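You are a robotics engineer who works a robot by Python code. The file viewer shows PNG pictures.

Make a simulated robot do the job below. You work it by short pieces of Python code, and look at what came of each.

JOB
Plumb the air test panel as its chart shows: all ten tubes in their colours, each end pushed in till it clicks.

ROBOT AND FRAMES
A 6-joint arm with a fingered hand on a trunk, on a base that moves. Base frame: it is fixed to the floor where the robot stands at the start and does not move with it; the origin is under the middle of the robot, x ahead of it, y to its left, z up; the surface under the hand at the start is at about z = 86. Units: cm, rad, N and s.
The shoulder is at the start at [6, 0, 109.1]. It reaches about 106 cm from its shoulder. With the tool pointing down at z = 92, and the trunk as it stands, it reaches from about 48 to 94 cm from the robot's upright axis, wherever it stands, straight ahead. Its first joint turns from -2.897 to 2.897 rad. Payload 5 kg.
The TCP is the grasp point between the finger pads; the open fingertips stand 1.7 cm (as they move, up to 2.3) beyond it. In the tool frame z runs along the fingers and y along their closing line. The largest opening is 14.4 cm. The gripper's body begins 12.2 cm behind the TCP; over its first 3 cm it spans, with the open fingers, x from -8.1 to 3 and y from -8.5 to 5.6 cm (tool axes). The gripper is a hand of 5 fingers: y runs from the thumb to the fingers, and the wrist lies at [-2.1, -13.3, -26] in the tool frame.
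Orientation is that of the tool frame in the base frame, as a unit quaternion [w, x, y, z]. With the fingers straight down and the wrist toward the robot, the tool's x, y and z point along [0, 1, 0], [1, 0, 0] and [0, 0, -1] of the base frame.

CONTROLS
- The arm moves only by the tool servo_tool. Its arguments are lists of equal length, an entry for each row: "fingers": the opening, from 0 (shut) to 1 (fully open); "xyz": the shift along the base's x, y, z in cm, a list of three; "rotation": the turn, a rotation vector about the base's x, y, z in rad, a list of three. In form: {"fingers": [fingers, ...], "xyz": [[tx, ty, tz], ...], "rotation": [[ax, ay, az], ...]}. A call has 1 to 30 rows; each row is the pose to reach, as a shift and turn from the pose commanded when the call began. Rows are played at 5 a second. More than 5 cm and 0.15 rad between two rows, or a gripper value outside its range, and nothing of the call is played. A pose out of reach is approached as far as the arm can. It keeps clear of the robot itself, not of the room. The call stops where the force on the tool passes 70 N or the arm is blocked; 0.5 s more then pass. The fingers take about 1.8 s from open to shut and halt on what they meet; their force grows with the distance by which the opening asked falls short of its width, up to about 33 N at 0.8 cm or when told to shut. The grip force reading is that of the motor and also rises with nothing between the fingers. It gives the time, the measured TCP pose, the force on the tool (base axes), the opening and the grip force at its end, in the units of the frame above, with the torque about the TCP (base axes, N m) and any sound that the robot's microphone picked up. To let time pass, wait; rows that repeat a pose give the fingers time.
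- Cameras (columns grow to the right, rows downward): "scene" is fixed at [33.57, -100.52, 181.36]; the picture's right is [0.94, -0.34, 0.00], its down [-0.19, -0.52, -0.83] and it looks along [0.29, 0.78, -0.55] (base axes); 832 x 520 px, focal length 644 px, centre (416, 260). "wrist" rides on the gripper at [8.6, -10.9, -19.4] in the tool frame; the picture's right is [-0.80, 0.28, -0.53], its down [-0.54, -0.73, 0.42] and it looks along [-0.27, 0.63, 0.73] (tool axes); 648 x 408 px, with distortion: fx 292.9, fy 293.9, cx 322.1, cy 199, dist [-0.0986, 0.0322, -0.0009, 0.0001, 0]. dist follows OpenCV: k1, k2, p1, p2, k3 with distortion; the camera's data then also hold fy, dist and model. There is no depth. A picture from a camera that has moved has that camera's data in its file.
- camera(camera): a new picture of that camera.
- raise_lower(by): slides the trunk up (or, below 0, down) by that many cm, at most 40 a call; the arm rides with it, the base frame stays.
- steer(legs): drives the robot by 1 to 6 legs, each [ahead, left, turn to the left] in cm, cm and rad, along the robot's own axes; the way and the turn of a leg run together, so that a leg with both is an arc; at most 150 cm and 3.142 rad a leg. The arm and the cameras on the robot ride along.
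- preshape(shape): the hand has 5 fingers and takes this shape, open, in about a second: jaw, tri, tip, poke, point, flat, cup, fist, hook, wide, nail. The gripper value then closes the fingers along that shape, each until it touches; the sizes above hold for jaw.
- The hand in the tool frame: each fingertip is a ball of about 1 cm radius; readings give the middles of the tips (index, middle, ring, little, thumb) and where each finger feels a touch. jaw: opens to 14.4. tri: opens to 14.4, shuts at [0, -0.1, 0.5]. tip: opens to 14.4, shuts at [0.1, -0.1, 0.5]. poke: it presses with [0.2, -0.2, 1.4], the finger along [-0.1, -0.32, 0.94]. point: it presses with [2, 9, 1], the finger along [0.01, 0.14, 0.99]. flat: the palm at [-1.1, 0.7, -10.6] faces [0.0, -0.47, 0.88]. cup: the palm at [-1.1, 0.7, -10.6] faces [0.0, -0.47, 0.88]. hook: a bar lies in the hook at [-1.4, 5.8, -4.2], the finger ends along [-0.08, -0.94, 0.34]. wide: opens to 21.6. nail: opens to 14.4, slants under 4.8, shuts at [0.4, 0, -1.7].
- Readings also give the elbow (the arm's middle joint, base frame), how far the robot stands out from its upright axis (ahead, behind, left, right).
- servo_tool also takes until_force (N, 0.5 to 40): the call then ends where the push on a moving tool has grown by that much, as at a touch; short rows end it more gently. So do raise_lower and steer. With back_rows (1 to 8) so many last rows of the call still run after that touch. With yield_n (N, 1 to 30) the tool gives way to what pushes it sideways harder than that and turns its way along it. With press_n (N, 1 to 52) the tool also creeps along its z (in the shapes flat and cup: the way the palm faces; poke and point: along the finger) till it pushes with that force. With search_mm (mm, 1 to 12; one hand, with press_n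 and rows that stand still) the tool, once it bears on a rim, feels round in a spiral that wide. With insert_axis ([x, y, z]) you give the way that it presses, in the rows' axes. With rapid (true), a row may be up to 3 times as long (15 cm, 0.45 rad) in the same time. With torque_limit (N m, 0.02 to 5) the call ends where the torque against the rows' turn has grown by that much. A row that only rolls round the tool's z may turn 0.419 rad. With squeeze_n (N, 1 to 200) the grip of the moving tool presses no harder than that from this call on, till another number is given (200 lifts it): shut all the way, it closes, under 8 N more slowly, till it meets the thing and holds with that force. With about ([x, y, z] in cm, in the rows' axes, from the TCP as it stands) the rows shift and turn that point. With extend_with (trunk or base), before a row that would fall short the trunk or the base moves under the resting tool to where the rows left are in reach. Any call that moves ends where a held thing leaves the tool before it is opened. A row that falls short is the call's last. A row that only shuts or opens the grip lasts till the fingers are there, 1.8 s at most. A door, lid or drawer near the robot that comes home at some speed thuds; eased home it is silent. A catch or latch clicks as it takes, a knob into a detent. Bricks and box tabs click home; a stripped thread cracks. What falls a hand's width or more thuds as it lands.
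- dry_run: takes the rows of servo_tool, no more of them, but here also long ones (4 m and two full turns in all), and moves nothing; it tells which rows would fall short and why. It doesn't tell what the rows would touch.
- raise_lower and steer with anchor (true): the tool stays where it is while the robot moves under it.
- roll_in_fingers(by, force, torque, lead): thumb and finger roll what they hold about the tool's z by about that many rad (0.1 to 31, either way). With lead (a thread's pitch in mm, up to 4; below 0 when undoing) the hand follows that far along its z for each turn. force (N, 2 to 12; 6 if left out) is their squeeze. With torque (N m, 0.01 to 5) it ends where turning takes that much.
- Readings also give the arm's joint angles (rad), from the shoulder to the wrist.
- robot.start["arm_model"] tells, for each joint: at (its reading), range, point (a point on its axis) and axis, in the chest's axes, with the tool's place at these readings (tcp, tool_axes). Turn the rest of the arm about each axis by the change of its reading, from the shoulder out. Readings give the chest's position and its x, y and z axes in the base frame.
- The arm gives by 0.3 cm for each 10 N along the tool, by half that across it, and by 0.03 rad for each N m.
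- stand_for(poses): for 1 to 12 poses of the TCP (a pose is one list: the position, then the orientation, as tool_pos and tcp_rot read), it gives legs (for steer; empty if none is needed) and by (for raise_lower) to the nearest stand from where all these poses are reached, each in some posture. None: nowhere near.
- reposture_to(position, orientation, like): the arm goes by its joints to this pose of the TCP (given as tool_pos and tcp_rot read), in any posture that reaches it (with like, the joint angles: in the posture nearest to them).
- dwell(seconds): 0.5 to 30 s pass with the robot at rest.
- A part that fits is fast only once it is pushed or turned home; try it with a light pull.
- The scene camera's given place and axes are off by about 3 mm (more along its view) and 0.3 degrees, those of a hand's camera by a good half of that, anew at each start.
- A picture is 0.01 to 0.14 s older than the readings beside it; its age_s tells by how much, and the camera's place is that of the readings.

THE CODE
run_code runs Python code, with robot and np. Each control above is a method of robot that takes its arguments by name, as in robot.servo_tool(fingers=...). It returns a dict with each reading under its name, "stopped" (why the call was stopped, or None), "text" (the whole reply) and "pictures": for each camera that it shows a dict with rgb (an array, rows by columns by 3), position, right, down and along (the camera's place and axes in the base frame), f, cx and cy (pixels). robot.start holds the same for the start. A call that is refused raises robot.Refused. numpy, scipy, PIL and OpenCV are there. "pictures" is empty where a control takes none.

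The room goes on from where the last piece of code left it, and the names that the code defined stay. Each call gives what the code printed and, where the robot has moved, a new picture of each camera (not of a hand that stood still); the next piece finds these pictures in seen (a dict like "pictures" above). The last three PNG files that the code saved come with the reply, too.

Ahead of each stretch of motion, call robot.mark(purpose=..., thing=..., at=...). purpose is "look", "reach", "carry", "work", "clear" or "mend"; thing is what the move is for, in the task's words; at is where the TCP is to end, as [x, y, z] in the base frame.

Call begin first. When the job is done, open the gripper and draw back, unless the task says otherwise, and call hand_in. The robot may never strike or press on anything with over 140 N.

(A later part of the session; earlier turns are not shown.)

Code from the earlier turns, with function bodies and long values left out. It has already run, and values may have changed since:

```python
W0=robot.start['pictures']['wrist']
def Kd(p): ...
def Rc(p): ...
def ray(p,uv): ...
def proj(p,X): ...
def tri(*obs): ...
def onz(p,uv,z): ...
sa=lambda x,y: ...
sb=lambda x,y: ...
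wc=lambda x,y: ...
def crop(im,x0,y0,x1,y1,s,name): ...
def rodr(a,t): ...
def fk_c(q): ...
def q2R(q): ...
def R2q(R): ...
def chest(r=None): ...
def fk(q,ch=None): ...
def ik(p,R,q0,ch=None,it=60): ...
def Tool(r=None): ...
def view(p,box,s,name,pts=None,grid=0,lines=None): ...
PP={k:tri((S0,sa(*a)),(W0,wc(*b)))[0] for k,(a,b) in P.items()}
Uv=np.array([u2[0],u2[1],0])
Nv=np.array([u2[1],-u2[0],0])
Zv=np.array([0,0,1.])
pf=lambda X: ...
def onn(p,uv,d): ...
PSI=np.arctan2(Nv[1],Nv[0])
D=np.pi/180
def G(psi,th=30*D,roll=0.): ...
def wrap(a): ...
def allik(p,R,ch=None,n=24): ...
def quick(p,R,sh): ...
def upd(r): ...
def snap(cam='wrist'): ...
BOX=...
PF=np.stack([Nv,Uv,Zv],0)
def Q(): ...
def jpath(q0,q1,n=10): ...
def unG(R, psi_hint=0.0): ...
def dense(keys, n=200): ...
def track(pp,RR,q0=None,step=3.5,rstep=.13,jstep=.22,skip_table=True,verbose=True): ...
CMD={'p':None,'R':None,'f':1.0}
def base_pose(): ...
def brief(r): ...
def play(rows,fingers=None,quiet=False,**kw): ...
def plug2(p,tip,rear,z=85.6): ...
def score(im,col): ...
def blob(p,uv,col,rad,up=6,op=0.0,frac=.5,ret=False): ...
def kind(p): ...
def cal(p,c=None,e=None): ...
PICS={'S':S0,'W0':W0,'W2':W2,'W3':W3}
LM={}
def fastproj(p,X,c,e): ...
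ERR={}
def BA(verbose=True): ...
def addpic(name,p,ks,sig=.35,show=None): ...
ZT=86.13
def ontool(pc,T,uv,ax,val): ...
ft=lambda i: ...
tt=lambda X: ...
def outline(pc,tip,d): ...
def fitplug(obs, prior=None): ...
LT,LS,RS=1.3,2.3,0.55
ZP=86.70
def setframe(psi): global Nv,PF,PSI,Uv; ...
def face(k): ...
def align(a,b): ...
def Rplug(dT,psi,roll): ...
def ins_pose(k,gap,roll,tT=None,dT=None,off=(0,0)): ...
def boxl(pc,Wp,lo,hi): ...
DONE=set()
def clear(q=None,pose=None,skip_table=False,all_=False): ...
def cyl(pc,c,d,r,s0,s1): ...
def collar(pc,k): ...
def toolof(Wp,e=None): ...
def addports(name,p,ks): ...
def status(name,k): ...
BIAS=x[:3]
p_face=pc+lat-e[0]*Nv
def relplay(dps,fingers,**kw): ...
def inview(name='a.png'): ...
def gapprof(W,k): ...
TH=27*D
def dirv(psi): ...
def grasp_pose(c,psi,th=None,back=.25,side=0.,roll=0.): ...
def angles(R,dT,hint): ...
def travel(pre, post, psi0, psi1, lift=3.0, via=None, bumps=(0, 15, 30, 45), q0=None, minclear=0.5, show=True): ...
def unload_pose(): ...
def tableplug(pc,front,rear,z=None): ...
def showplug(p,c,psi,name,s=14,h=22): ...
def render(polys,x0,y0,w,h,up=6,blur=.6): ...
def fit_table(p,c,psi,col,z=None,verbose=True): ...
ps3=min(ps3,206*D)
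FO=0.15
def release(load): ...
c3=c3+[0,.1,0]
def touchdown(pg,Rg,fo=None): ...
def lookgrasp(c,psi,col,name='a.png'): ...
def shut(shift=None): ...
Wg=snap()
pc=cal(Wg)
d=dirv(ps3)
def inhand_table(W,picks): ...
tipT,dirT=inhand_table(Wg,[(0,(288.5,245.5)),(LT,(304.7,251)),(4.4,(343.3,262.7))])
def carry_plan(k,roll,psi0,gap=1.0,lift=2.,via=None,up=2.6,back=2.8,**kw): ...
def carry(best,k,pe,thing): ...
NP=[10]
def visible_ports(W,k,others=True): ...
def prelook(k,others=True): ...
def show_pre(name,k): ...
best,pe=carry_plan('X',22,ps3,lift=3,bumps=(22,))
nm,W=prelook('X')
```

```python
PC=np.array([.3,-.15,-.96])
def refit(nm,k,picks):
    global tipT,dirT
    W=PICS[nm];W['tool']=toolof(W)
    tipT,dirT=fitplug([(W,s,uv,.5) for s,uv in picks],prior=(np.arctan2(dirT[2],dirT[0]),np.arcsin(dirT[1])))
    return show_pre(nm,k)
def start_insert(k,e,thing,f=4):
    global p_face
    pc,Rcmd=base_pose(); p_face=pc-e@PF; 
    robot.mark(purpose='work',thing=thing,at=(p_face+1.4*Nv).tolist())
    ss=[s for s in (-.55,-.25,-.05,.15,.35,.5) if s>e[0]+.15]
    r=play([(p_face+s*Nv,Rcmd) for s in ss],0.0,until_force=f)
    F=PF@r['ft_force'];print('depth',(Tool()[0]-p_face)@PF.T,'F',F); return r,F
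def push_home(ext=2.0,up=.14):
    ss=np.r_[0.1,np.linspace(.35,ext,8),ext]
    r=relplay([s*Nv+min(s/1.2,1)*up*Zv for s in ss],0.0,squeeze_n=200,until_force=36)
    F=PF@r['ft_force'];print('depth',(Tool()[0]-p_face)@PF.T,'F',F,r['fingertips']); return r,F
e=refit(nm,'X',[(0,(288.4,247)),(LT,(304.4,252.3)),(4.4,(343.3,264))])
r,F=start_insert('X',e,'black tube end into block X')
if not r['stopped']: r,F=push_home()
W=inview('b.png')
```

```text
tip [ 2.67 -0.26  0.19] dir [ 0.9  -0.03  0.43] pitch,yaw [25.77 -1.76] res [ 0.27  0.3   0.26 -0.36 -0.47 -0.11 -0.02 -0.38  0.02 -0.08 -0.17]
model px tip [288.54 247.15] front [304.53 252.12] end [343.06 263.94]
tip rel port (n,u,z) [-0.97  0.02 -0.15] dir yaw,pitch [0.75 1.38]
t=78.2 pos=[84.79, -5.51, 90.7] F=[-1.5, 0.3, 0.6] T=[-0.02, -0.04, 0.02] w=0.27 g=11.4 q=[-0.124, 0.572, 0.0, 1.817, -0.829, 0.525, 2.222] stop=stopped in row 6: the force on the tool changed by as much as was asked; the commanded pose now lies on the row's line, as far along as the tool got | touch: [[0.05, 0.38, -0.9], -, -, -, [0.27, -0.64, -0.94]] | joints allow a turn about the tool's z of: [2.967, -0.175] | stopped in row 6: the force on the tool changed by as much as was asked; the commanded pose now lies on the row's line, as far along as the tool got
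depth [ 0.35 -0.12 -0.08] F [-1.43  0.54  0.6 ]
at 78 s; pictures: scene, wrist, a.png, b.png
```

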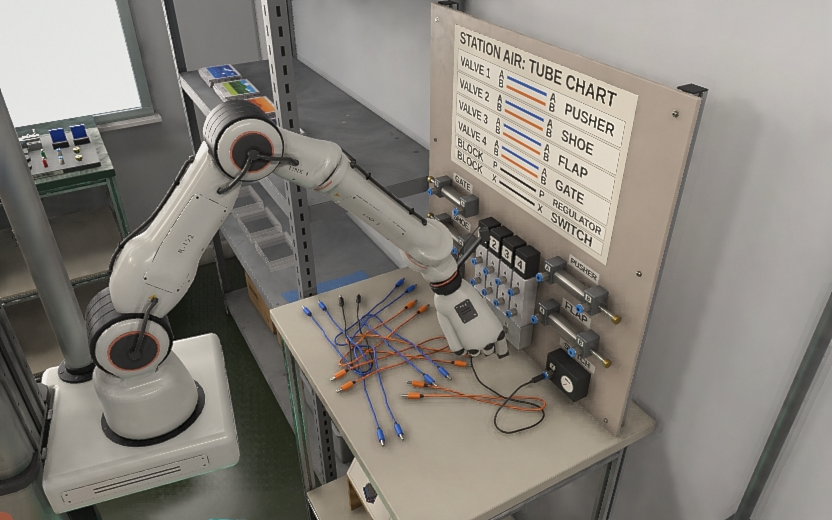

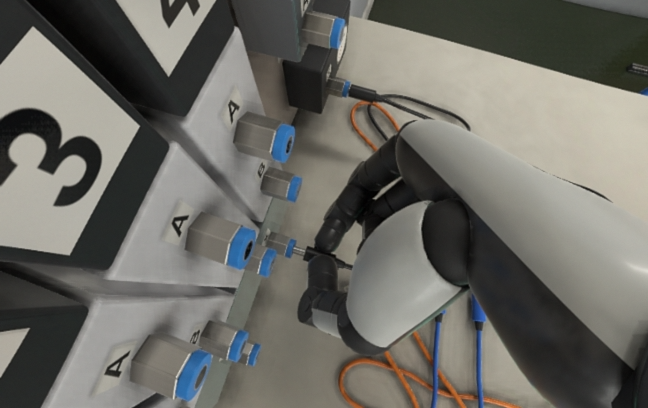

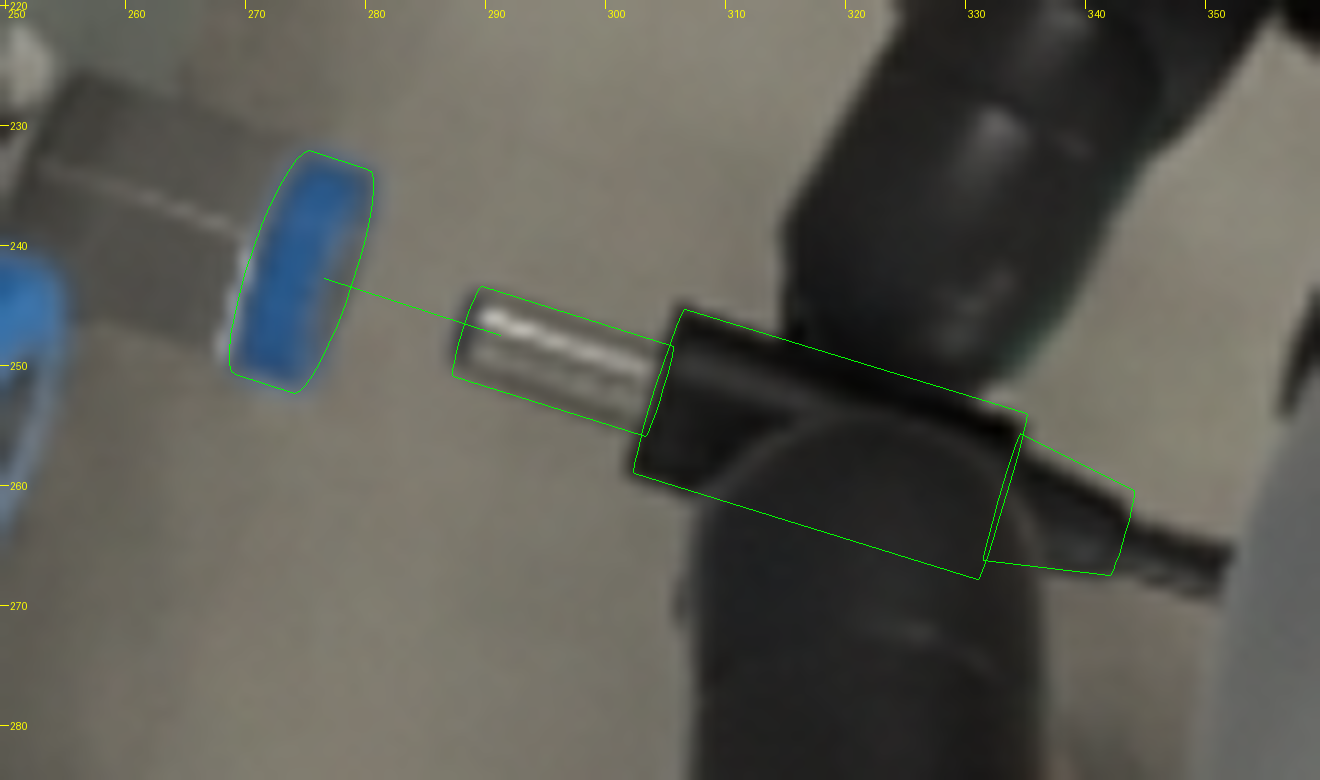

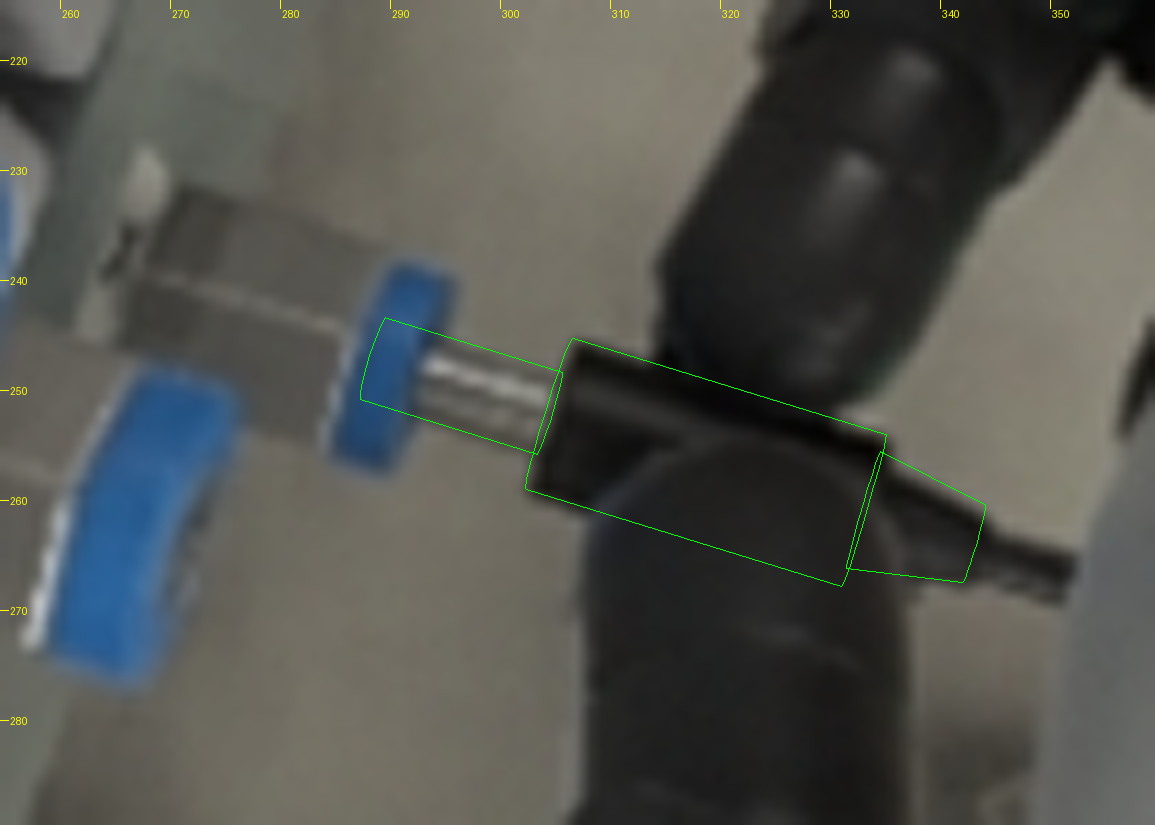

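```python
r=relplay([s*Nv+s*.1*Zv for s in (.05,.2,.4,.6,.7)],0.0,squeeze_n=200)
F=PF@r['ft_force'];print('depth',(Tool()[0]-p_face)@PF.T,'F',F,r['fingertips'])
W=inview('b.png')
```

```text
t=79.5 pos=[85.25, -5.38, 90.68] F=[-10.1, 0.2, 1.0] T=[-0.03, -0.07, -0.01] w=0.17 g=33.4 q=[-0.124, 0.581, 0.0, 1.798, -0.819, 0.539, 2.204] stop=None | touch: [[0.07, 0.44, -0.8], -, -, -, [0.2, -0.6, -0.85]] | joints allow a turn about the tool's z of: [2.967, -0.175]
depth [ 0.83 -0.06 -0.1 ] F [-9.93  1.86  1.  ] [[0.48, 1.08, -1.53], [-1.17, -0.26, -8.35], [-3.53, -0.58, -9.29], [-5.29, -0.76, -9.95], [0.17, -1.42, -1.79]]
at 80 s; pictures: scene, wrist, b.png
```

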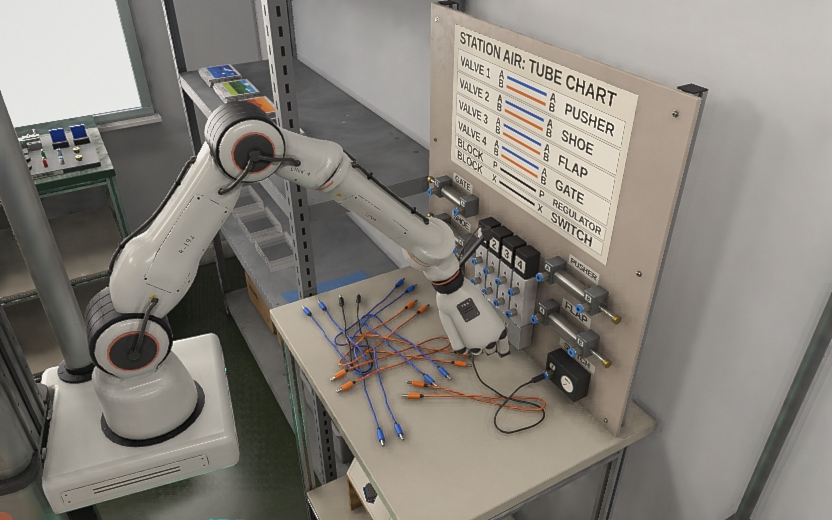

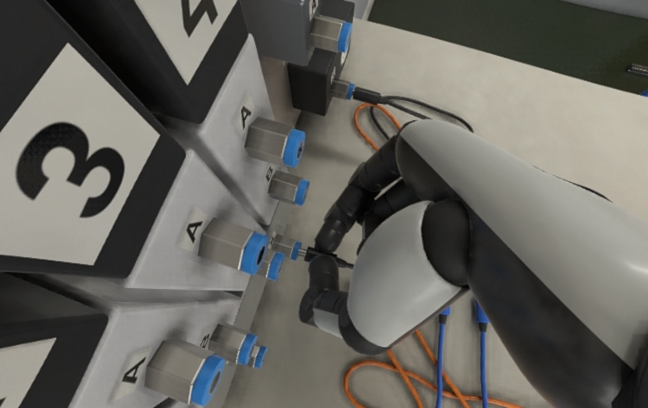

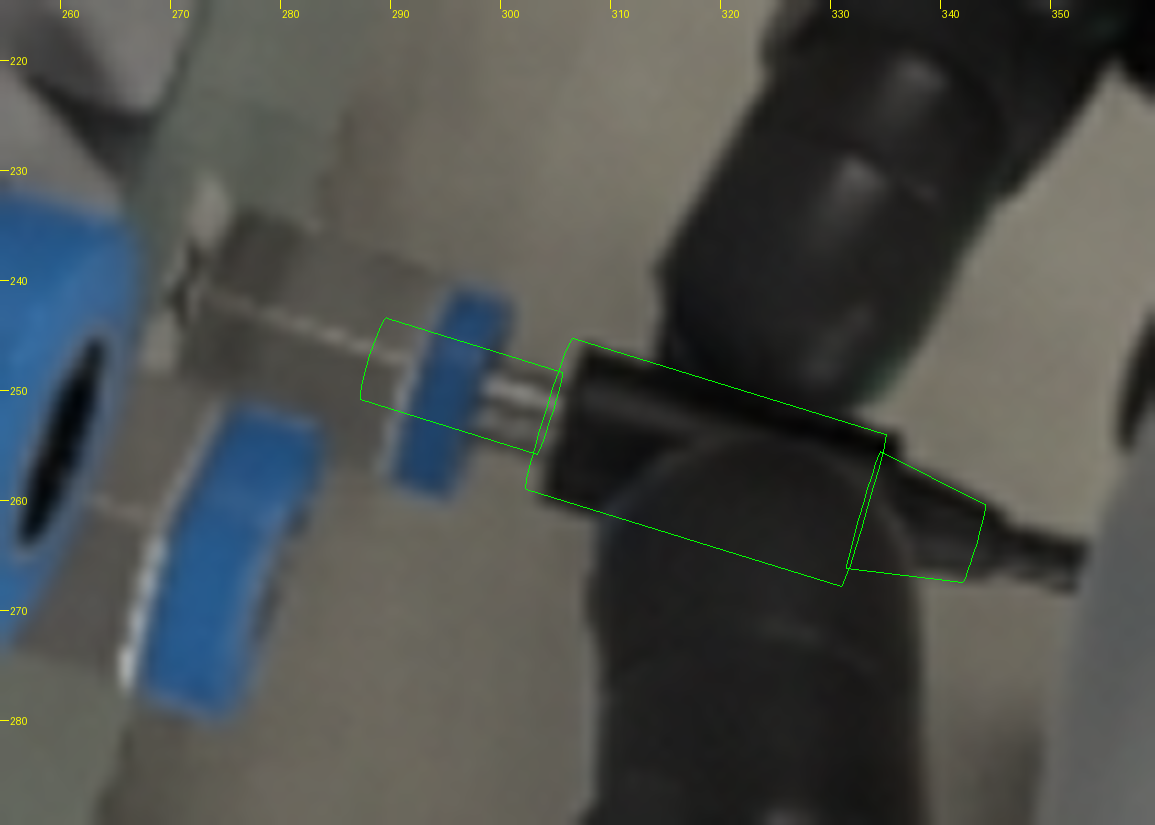

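```python
r=relplay([s*Nv+s*.12*Zv+s*.05*Uv for s in (.25,.5,.75,1.0,1.2,1.35,1.35)],0.0)
F=PF@r['ft_force'];print('depth',(Tool()[0]-p_face)@PF.T,'F',F,r['fingertips'])
W=inview('b.png');ss,o=gapprof(W,'X');print(ss[14:28]);print(o[14:28,0].round())
```

```text
t=81.6 pos=[85.98, -5.3, 91.0] F=[-21.1, -1.5, 1.8] T=[0.0, -0.14, -0.09] w=0.13 g=32.9 q=[-0.126, 0.602, 0.0, 1.759, -0.799, 0.562, 2.176] stop=None | touch: [[0.09, 0.39, -0.9], -, -, -, [0.03, -0.52, -0.95]] | joints allow a turn about the tool's z of: [2.793, -0.349] | heard: snap
depth [ 1.56 -0.11  0.22] F [-21.06   1.99   1.8 ] [[0.48, 1.08, -1.53], [-1.21, -0.32, -8.42], [-3.53, -0.58, -9.29], [-5.29, -0.76, -9.95], [0.04, -1.4, -1.78]]
[0.1  0.15 0.2  0.25 0.3  0.35 0.4  0.45 0.5  0.55 0.6  0.65 0.7  0.75]
[36. 39. 34. 23. 16. 17. 19. 20. 19. 18. 18. 20. 24. 28.]
at 82 s; pictures: scene, wrist, b.png
```

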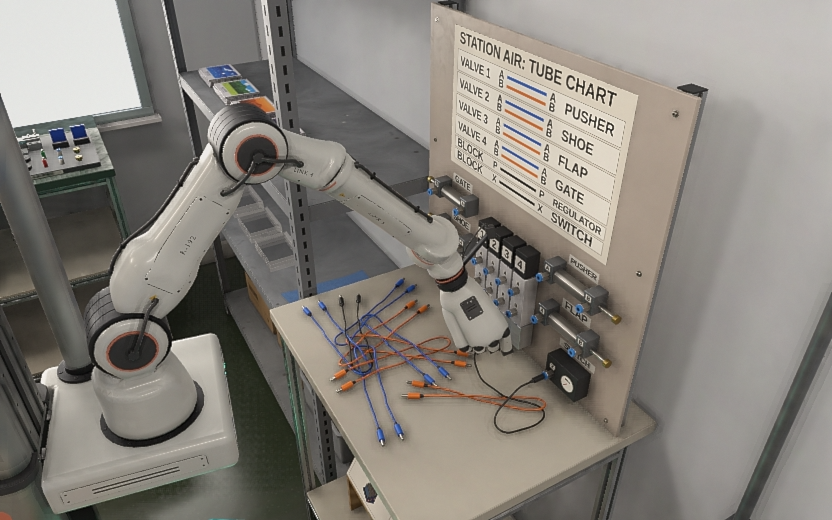

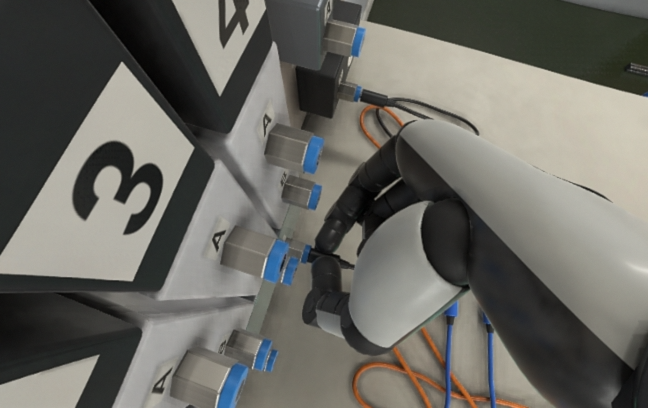

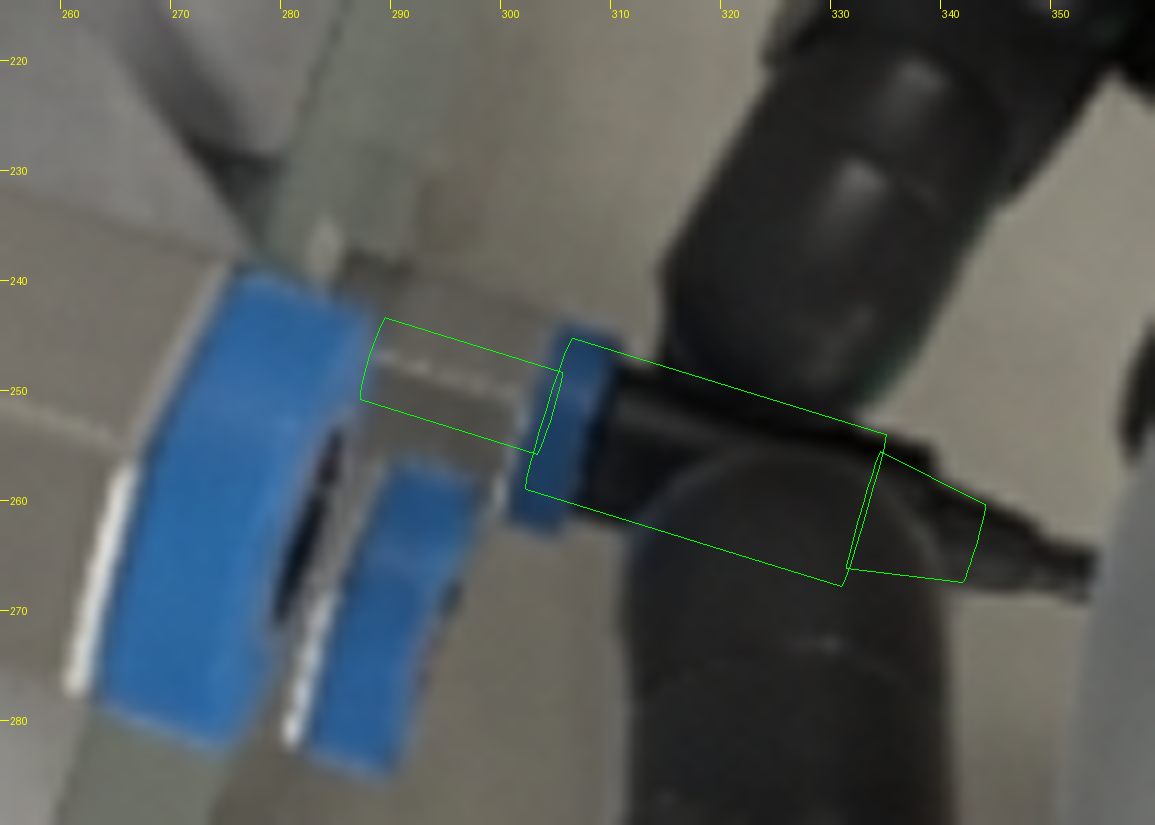

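```python
DONE.add('X')
def pulltest(F,pull=7):
    b=(-F[0]+pull)/20+.25
    r=relplay([-s*b*Nv-s*b*.08*Zv for s in (.35,.7,.95,1)],0.0)
    F=PF@r['ft_force'];print('pull: depth',(Tool()[0]-p_face)@PF.T,'F',F);return r,F
r,F=pulltest(F)
W=inview('b.png')
```

```text
t=82.9 pos=[85.71, -5.27, 90.89] F=[9.4, -0.4, -2.3] T=[-0.04, 0.12, -0.02] w=0.0 g=33.0 q=[-0.126, 0.583, 0.0, 1.789, -0.813, 0.541, 2.199] stop=None | touch: [[0.43, 0.35, -0.8], -, -, -, [0.06, -0.56, -0.97]] | joints allow a turn about the tool's z of: [2.967, -0.175]
pull: depth [ 1.3  -0.03  0.11] F [ 9.21 -1.94 -2.3 ]
at 83 s; pictures: scene, wrist, b.png
```

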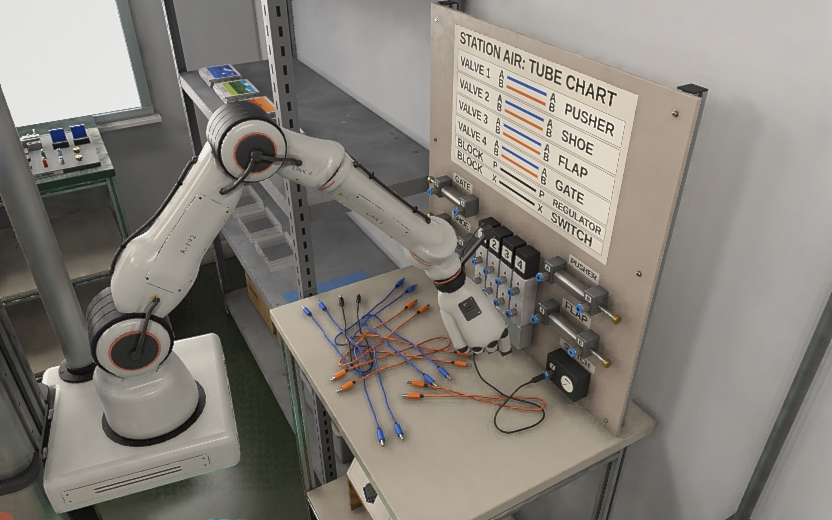

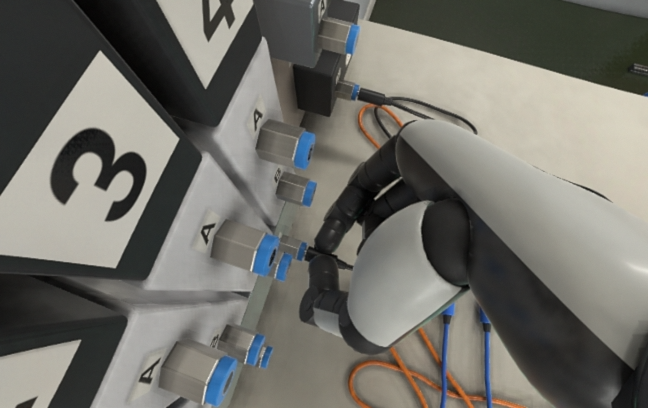

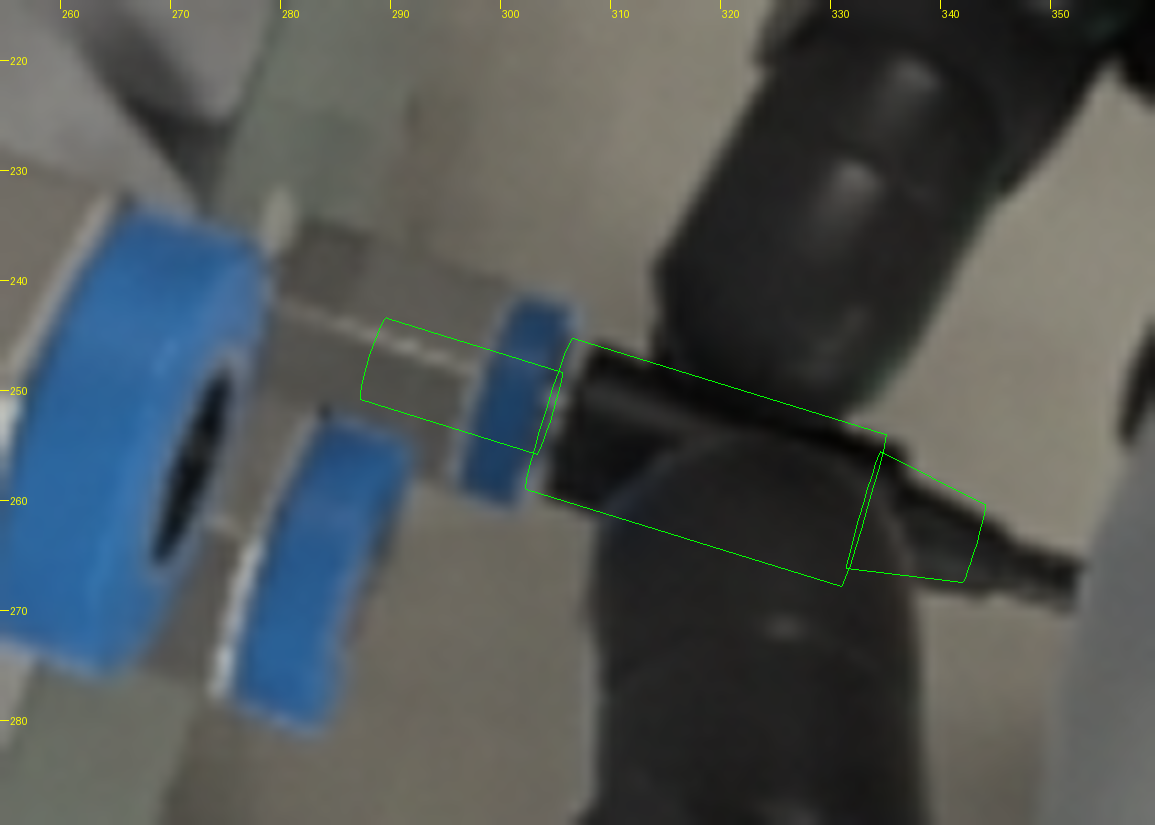

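```python
r=relplay([s*Nv+s*.08*Zv for s in (.3,.5,.5)],0.0)
F=PF@r['ft_force'];print('depth',(Tool()[0]-p_face)@PF.T,'F',F);W=inview('a.png')
r=relplay([s*Nv+s*.08*Zv for s in (.35,.7,.9,.9)],0.0)
F=PF@r['ft_force'];print('depth',(Tool()[0]-p_face)@PF.T,'F',F)
W=inview('b.png')
```

```text
t=84.0 pos=[85.71, -5.29, 90.88] F=[-1.4, -2.3, 1.8] T=[0.02, -0.01, 0.0] w=0.01 g=19.9 q=[-0.126, 0.588, 0.0, 1.782, -0.808, 0.546, 2.192] stop=None | touch: [[0.26, 0.41, -0.86], -, -, -, [0.0, -0.59, -0.9]] | joints allow a turn about the tool's z of: [2.967, -0.175]
depth [ 1.29 -0.05  0.1 ] F [-1.76 -2.04  1.8 ]
t=85.0 pos=[86.05, -5.2, 90.88] F=[-15.3, -2.1, 0.8] T=[0.05, -0.1, -0.09] w=0.13 g=32.8 q=[-0.126, 0.6, 0.0, 1.761, -0.798, 0.559, 2.176] stop=None | touch: [[0.0, 0.43, -0.77], -, -, -, [-0.14, -0.56, -0.88]] | joints allow a turn about the tool's z of: [2.967, -0.349]
depth [ 1.64 -0.02  0.1 ] F [-15.44   0.45   0.8 ]
at 85 s; pictures: scene, wrist, a.png, b.png
```

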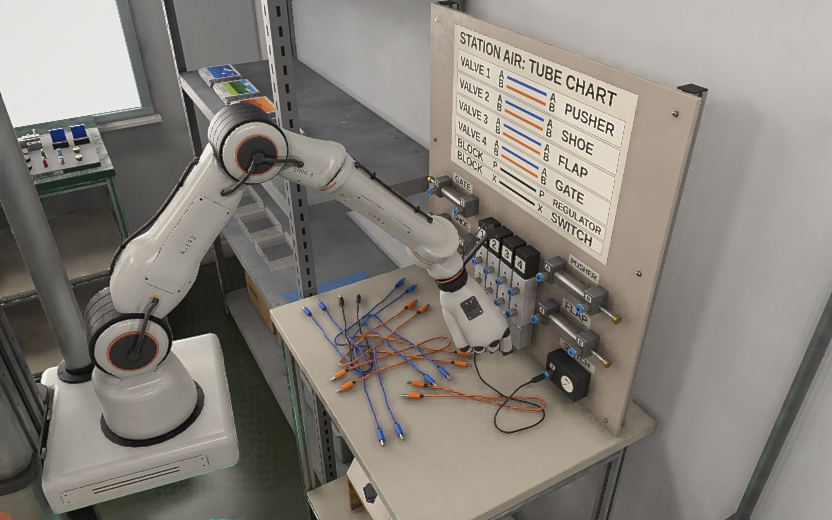

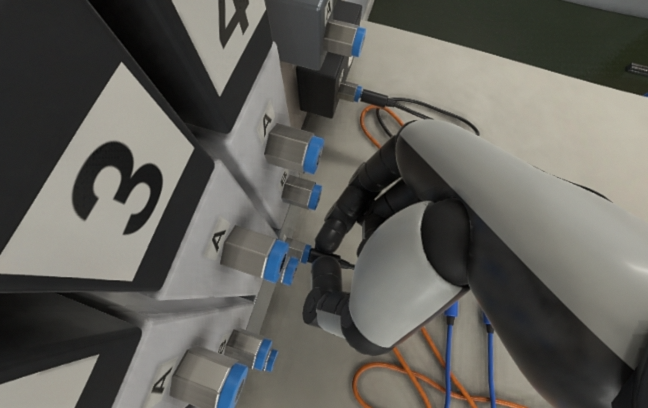

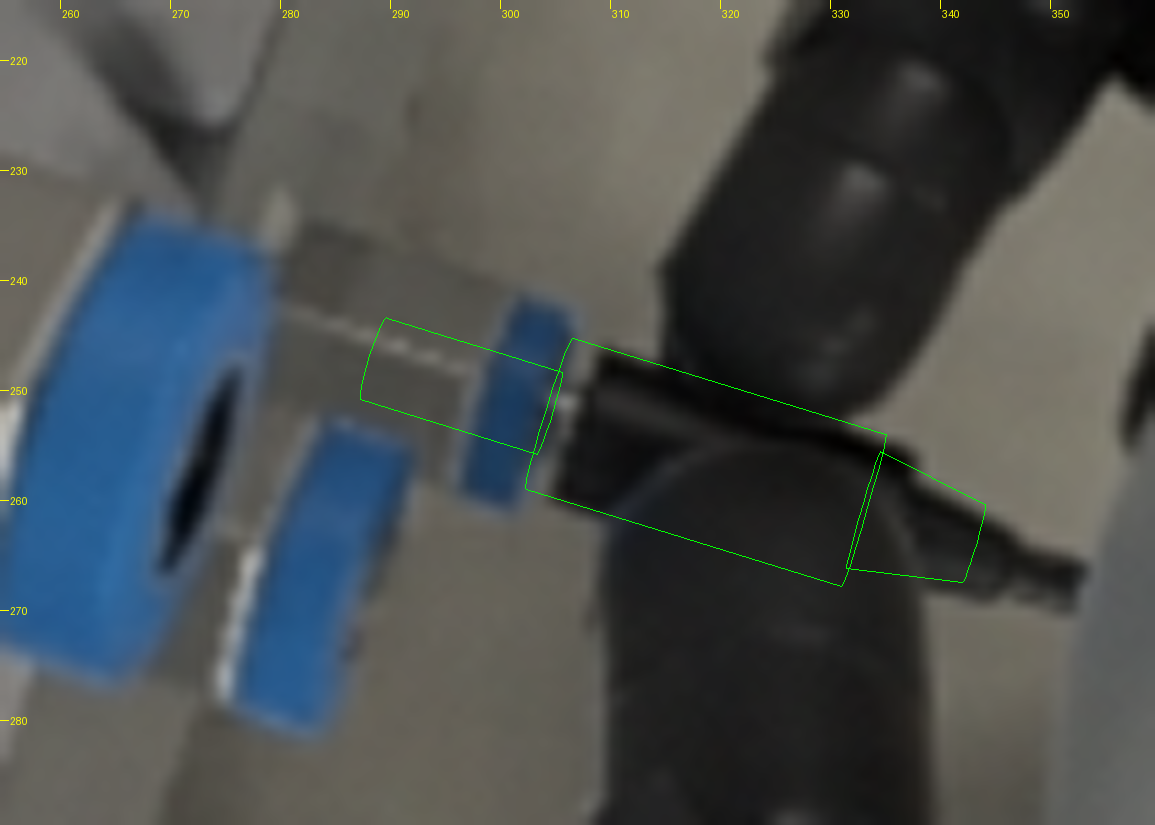

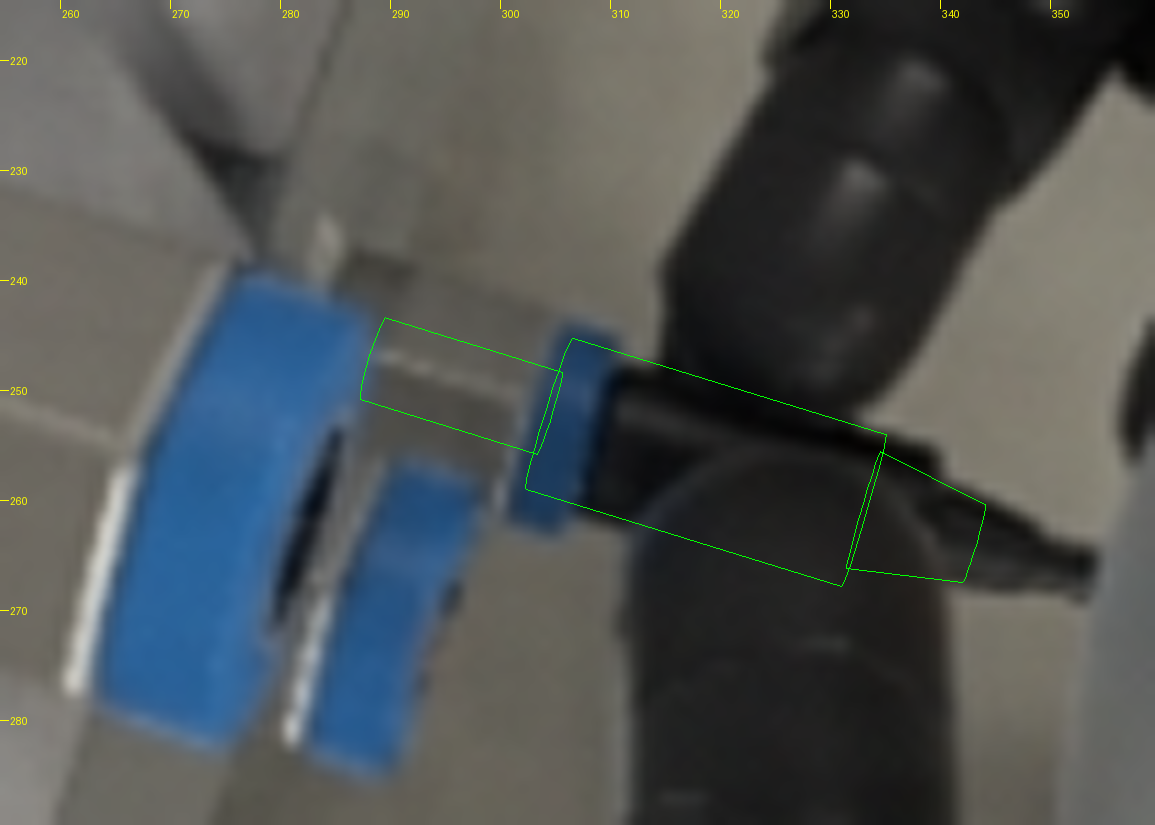

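```python
def release(load):
    robot.mark(purpose='clear',thing='tube end',at=(Tool()[0]-4*Nv+[0,0,2]).tolist())
    b=max(load-3,0)/20
    return relplay([-b*.6*Nv,-b*Nv,-(b+.1)*Nv,-(b+.2)*Nv],[0,0.05,.12,FO])
r=release(15.4);W=inview('a.png')
p,R=Tool()
dirT=np.array([np.cos(TH),0,np.sin(TH)]);tipT=np.array([.35,-.15,-1.4])+2.95*dirT
pe,Re=ins_pose('sw',-1.12,28*D);pe=pe-BIAS
keys=[(p,R),(p-1.3*R[:,2]-.3*Nv,R),(p-3*R[:,2]-1.5*Nv-2*Uv,R),(pe-3.2*Re[:,2]-1.0*Nv+1*Uv,Re),(pe-1.6*Re[:,2]-.1*Nv,Re),(pe,Re)]
rows,info=track(*dense(keys),step=2.5)
robot.mark(purpose='mend',thing='black tube end in switch X',at=pe.tolist())
CMD['p']=None
r=play(rows,FO)
W=inview('b.png')
```

```text
t=86.3 pos=[85.9, -5.11, 90.91] F=[-1.0, -0.3, -1.3] T=[-0.03, 0.0, 0.02] w=2.06 g=0.1 q=[-0.127, 0.592, 0.0, 1.775, -0.806, 0.553, 2.189] stop=None | joints allow a turn about the tool's z of: [2.967, -0.175]
{'ok': True, 'n': 11, 'lim': 0.7, 'minj6': 0.45, 'clear': (0.8, 'X:idx'), 'qend': array([ 0.2 ,  0.66,  0.  ,  1.66, -0.26,  0.46,  1.47])}
t=89.4 pos=[87.81, -20.35, 90.51] F=[0.2, 0.6, 0.7] T=[0.0, 0.01, -0.02] w=2.25 g=0.1 q=[0.194, 0.656, 0.0, 1.672, -0.272, 0.452, 1.491] stop=None | joints allow a turn about the tool's z of: [1.745, -0.175]
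at 89 s; pictures: scene, wrist, a.png, b.png
```

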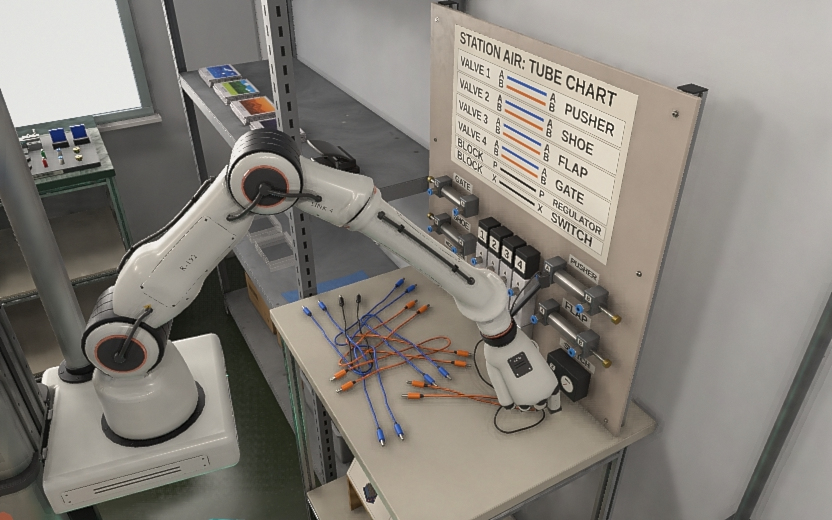

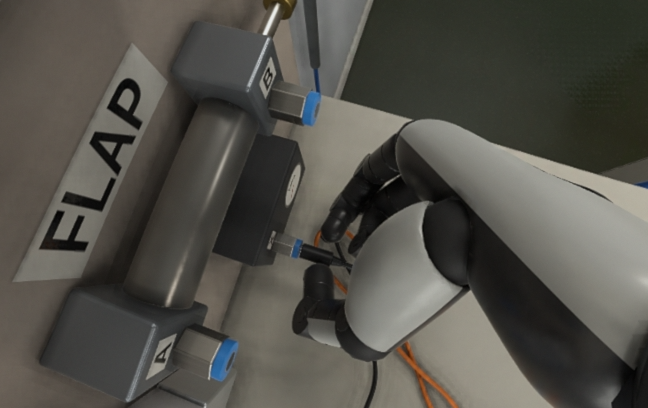

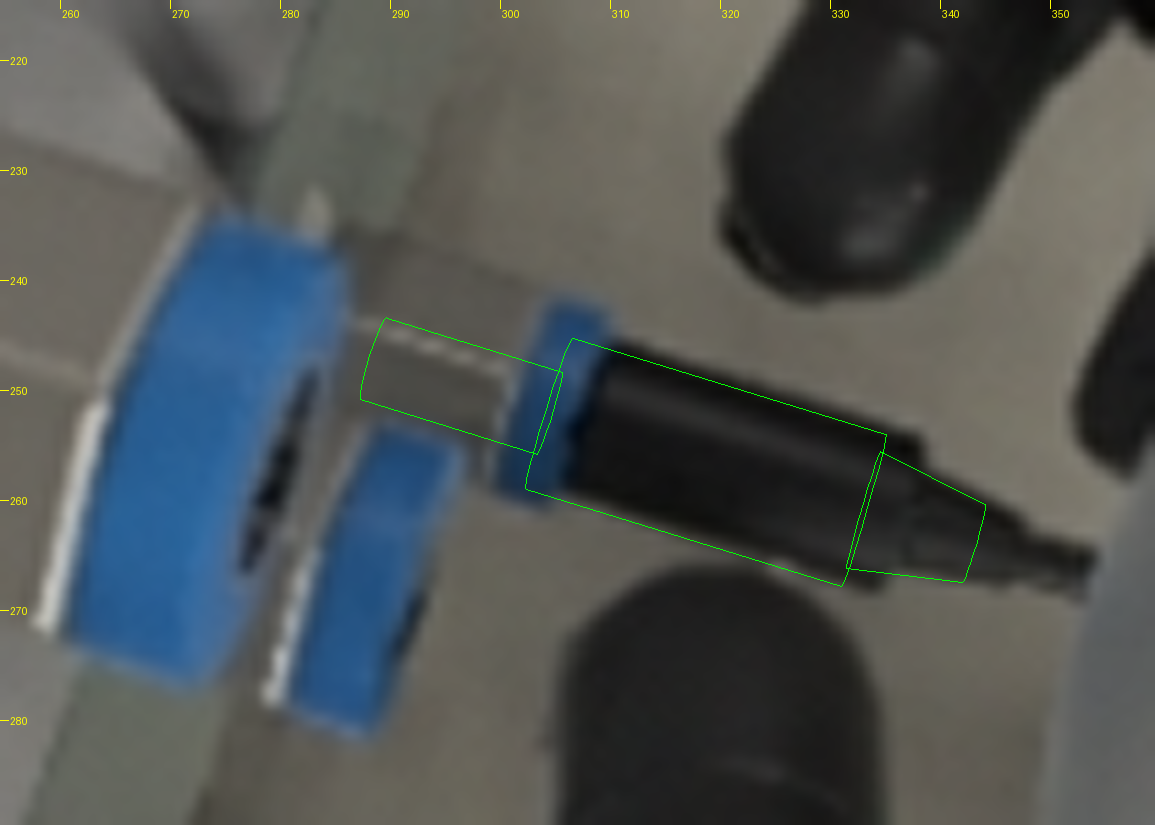

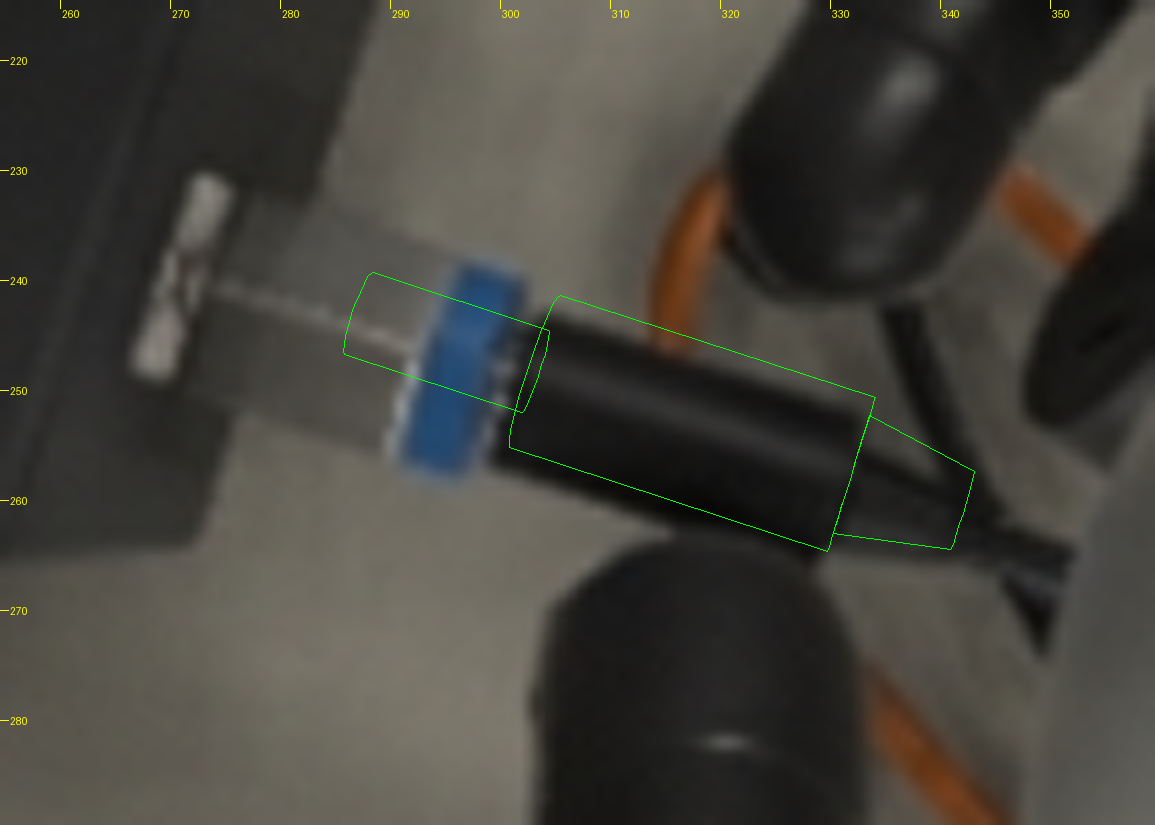

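```python
r=relplay([.08*Uv]*2,[.08,0],squeeze_n=200);print(r['fingertips'])
robot.mark(purpose='work',thing='black tube end into switch X',at=(Tool()[0]+.5*Nv).tolist())
r=relplay([s*Nv+s*.1*Zv for s in (.3,.6,.9,1.15,1.3,1.3)],0.0)
F=PF@r['ft_force'];print('F',F);W=inview('b.png')
```

```text
t=90.7 pos=[87.73, -20.42, 90.43] F=[-2.4, 1.2, 0.3] T=[-0.09, 0.08, -0.16] w=0.68 g=33.2 q=[0.195, 0.654, 0.0, 1.676, -0.257, 0.45, 1.478] stop=None | touch: [[0.99, 0.49, -1.14], -, -, -, [0.64, -0.54, -1.34]] | joints allow a turn about the tool's z of: [1.745, -0.175]
[[0.88, 1.2, -1.69], [-1.27, -0.55, -7.8], [-3.53, -0.94, -8.86], [-5.14, -0.95, -9.65], [0.38, -1.26, -1.92]]
t=92.1 pos=[88.3, -20.39, 90.51] F=[-20.1, -0.3, 3.7] T=[-0.03, -0.17, -0.15] w=0.6 g=32.7 q=[0.192, 0.672, 0.0, 1.646, -0.262, 0.469, 1.482] stop=None | touch: [[0.4, 0.49, -1.22], -, -, -, [0.17, -0.53, -1.43]] | joints allow a turn about the tool's z of: [1.571, -0.349] | heard: snap
F [-19.88   3.01   3.7 ]
at 92 s; pictures: scene, wrist, b.png
```

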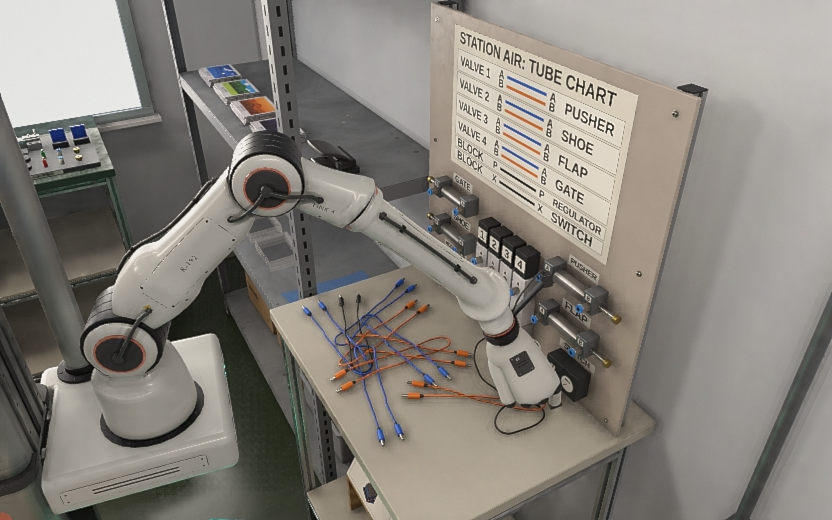

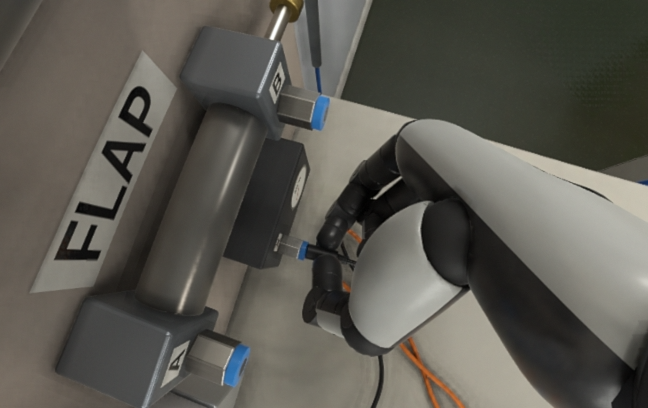

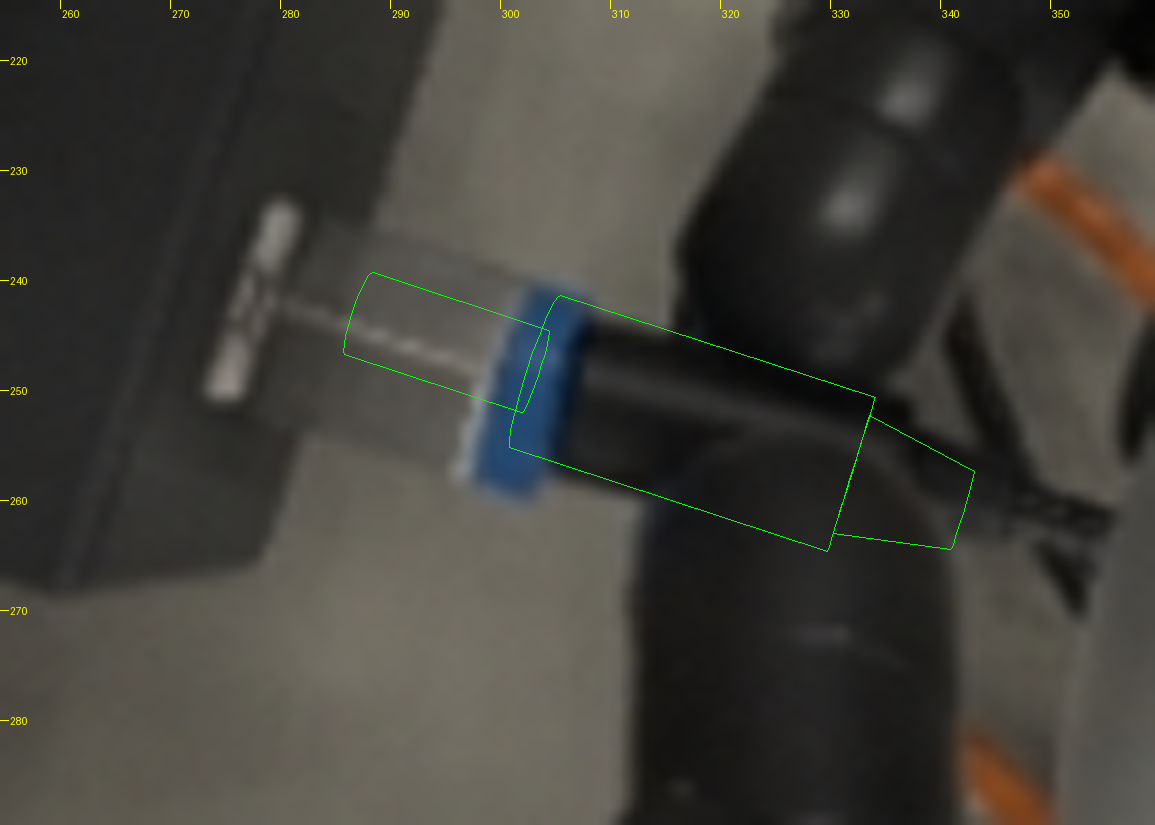

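```python
Sx=snap('scene');Sc=cal(Sx)
view(Sx,(295,270,425,350),10,'a.png',None,10)
ck1,pk1=fit_table(W0,(64.1,23.9),70*D,'black');ck2,pk2=fit_table(W0,(60,24.5),75*D,'black')
cb3,pb3=fit_table(W0,LM['b3'],105*D,'blue');cb4,pb4=fit_table(W0,LM['b4'],105*D,'blue')
ck1s,pk1s=fit_table(Sx,ck1,pk1,'black');ck2s,pk2s=fit_table(Sx,ck2,pk2,'black')
showplug(W0,ck1,pk1,'b.png',h=30,s=10)
for c,ps in((ck1,pk1),(ck2,pk2),(cb4,pb4)):
  for th in (25,27):
    pg,Rg=grasp_pose(c,ps,th*D);ss=allik(pg,Rg,n=30);print(th,*ss,clear(ss[0],skip_table=True,all_=True))
```

```text
plug [63.66 23.42 86.7 ] nuz [66.64 12.61 86.7 ] psi 76.3 corr 0.881
plug [59.48 23.99 86.7 ] nuz [62.62 13.86 86.7 ] psi 82.2 corr 0.863
plug [54.7  23.89 86.7 ] nuz [57.89 14.56 86.7 ] psi 98.7 corr 0.961
plug [50.8  23.01 86.7 ] nuz [53.9  14.33 86.7 ] psi 104.4 corr 0.966
plug [63.69 23.31 86.7 ] nuz [66.66 12.5  86.7 ] psi 73.2 corr 0.847
plug [59.55 23.74 86.7 ] nuz [62.64 13.61 86.7 ] psi 78.5 corr 0.864
25 [-0.68  0.5   0.    2.28  0.81 -0.52  0.47] [-0.68  0.5   0.    2.29 -2.6   0.52 -2.94] [(1.3, 'table:thb2'), (4.9, 'board:cam'), (4.9, 'post:cam'), (13.8, 'reg:kn1')]
27 [-0.67  0.5   0.    2.3   0.72 -0.55  0.58] [-0.67  0.5   0.    2.3  -2.71  0.55 -2.84] [(1.2, 'table:thb2'), (5.6, 'board:cam'), (5.6, 'post:cam'), (13.8, 'reg:kn1')]
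25 [-0.71  0.46  0.    2.37  0.66 -0.55  0.58] [-0.71  0.46  0.    2.38 -2.77  0.55 -2.84] [(1.3, 'table:thb2'), (6.2, 'post:cam'), (6.3, 'board:cam'), (17.6, 'reg:kn1')]
27 [-0.7   0.46  0.    2.39  0.58 -0.59  0.68] [(1.2, 'table:thb2'), (6.9, 'post:cam'), (7.0, 'board:cam'), (17.6, 'reg:kn1')]
25 [-0.64  0.38  0.    2.55 -0.   -0.64  0.87] [-0.64  0.38  0.    2.55  2.81  0.64 -2.6 ] [(1.3, 'table:thb2'), (8.1, 'post:idx'), (12.9, 'board:palm1'), (24.7, 'reg:kn2')]
27 [-0.61  0.39  0.    2.56 -0.05 -0.68  0.94] [-0.61  0.39  0.    2.56  2.74  0.69 -2.55] [(1.2, 'table:thb2'), (8.1, 'post:idx'), (13.3, 'board:palm1'), (24.6, 'reg:kn2')]
at 92 s; pictures: a.png, b.png
```

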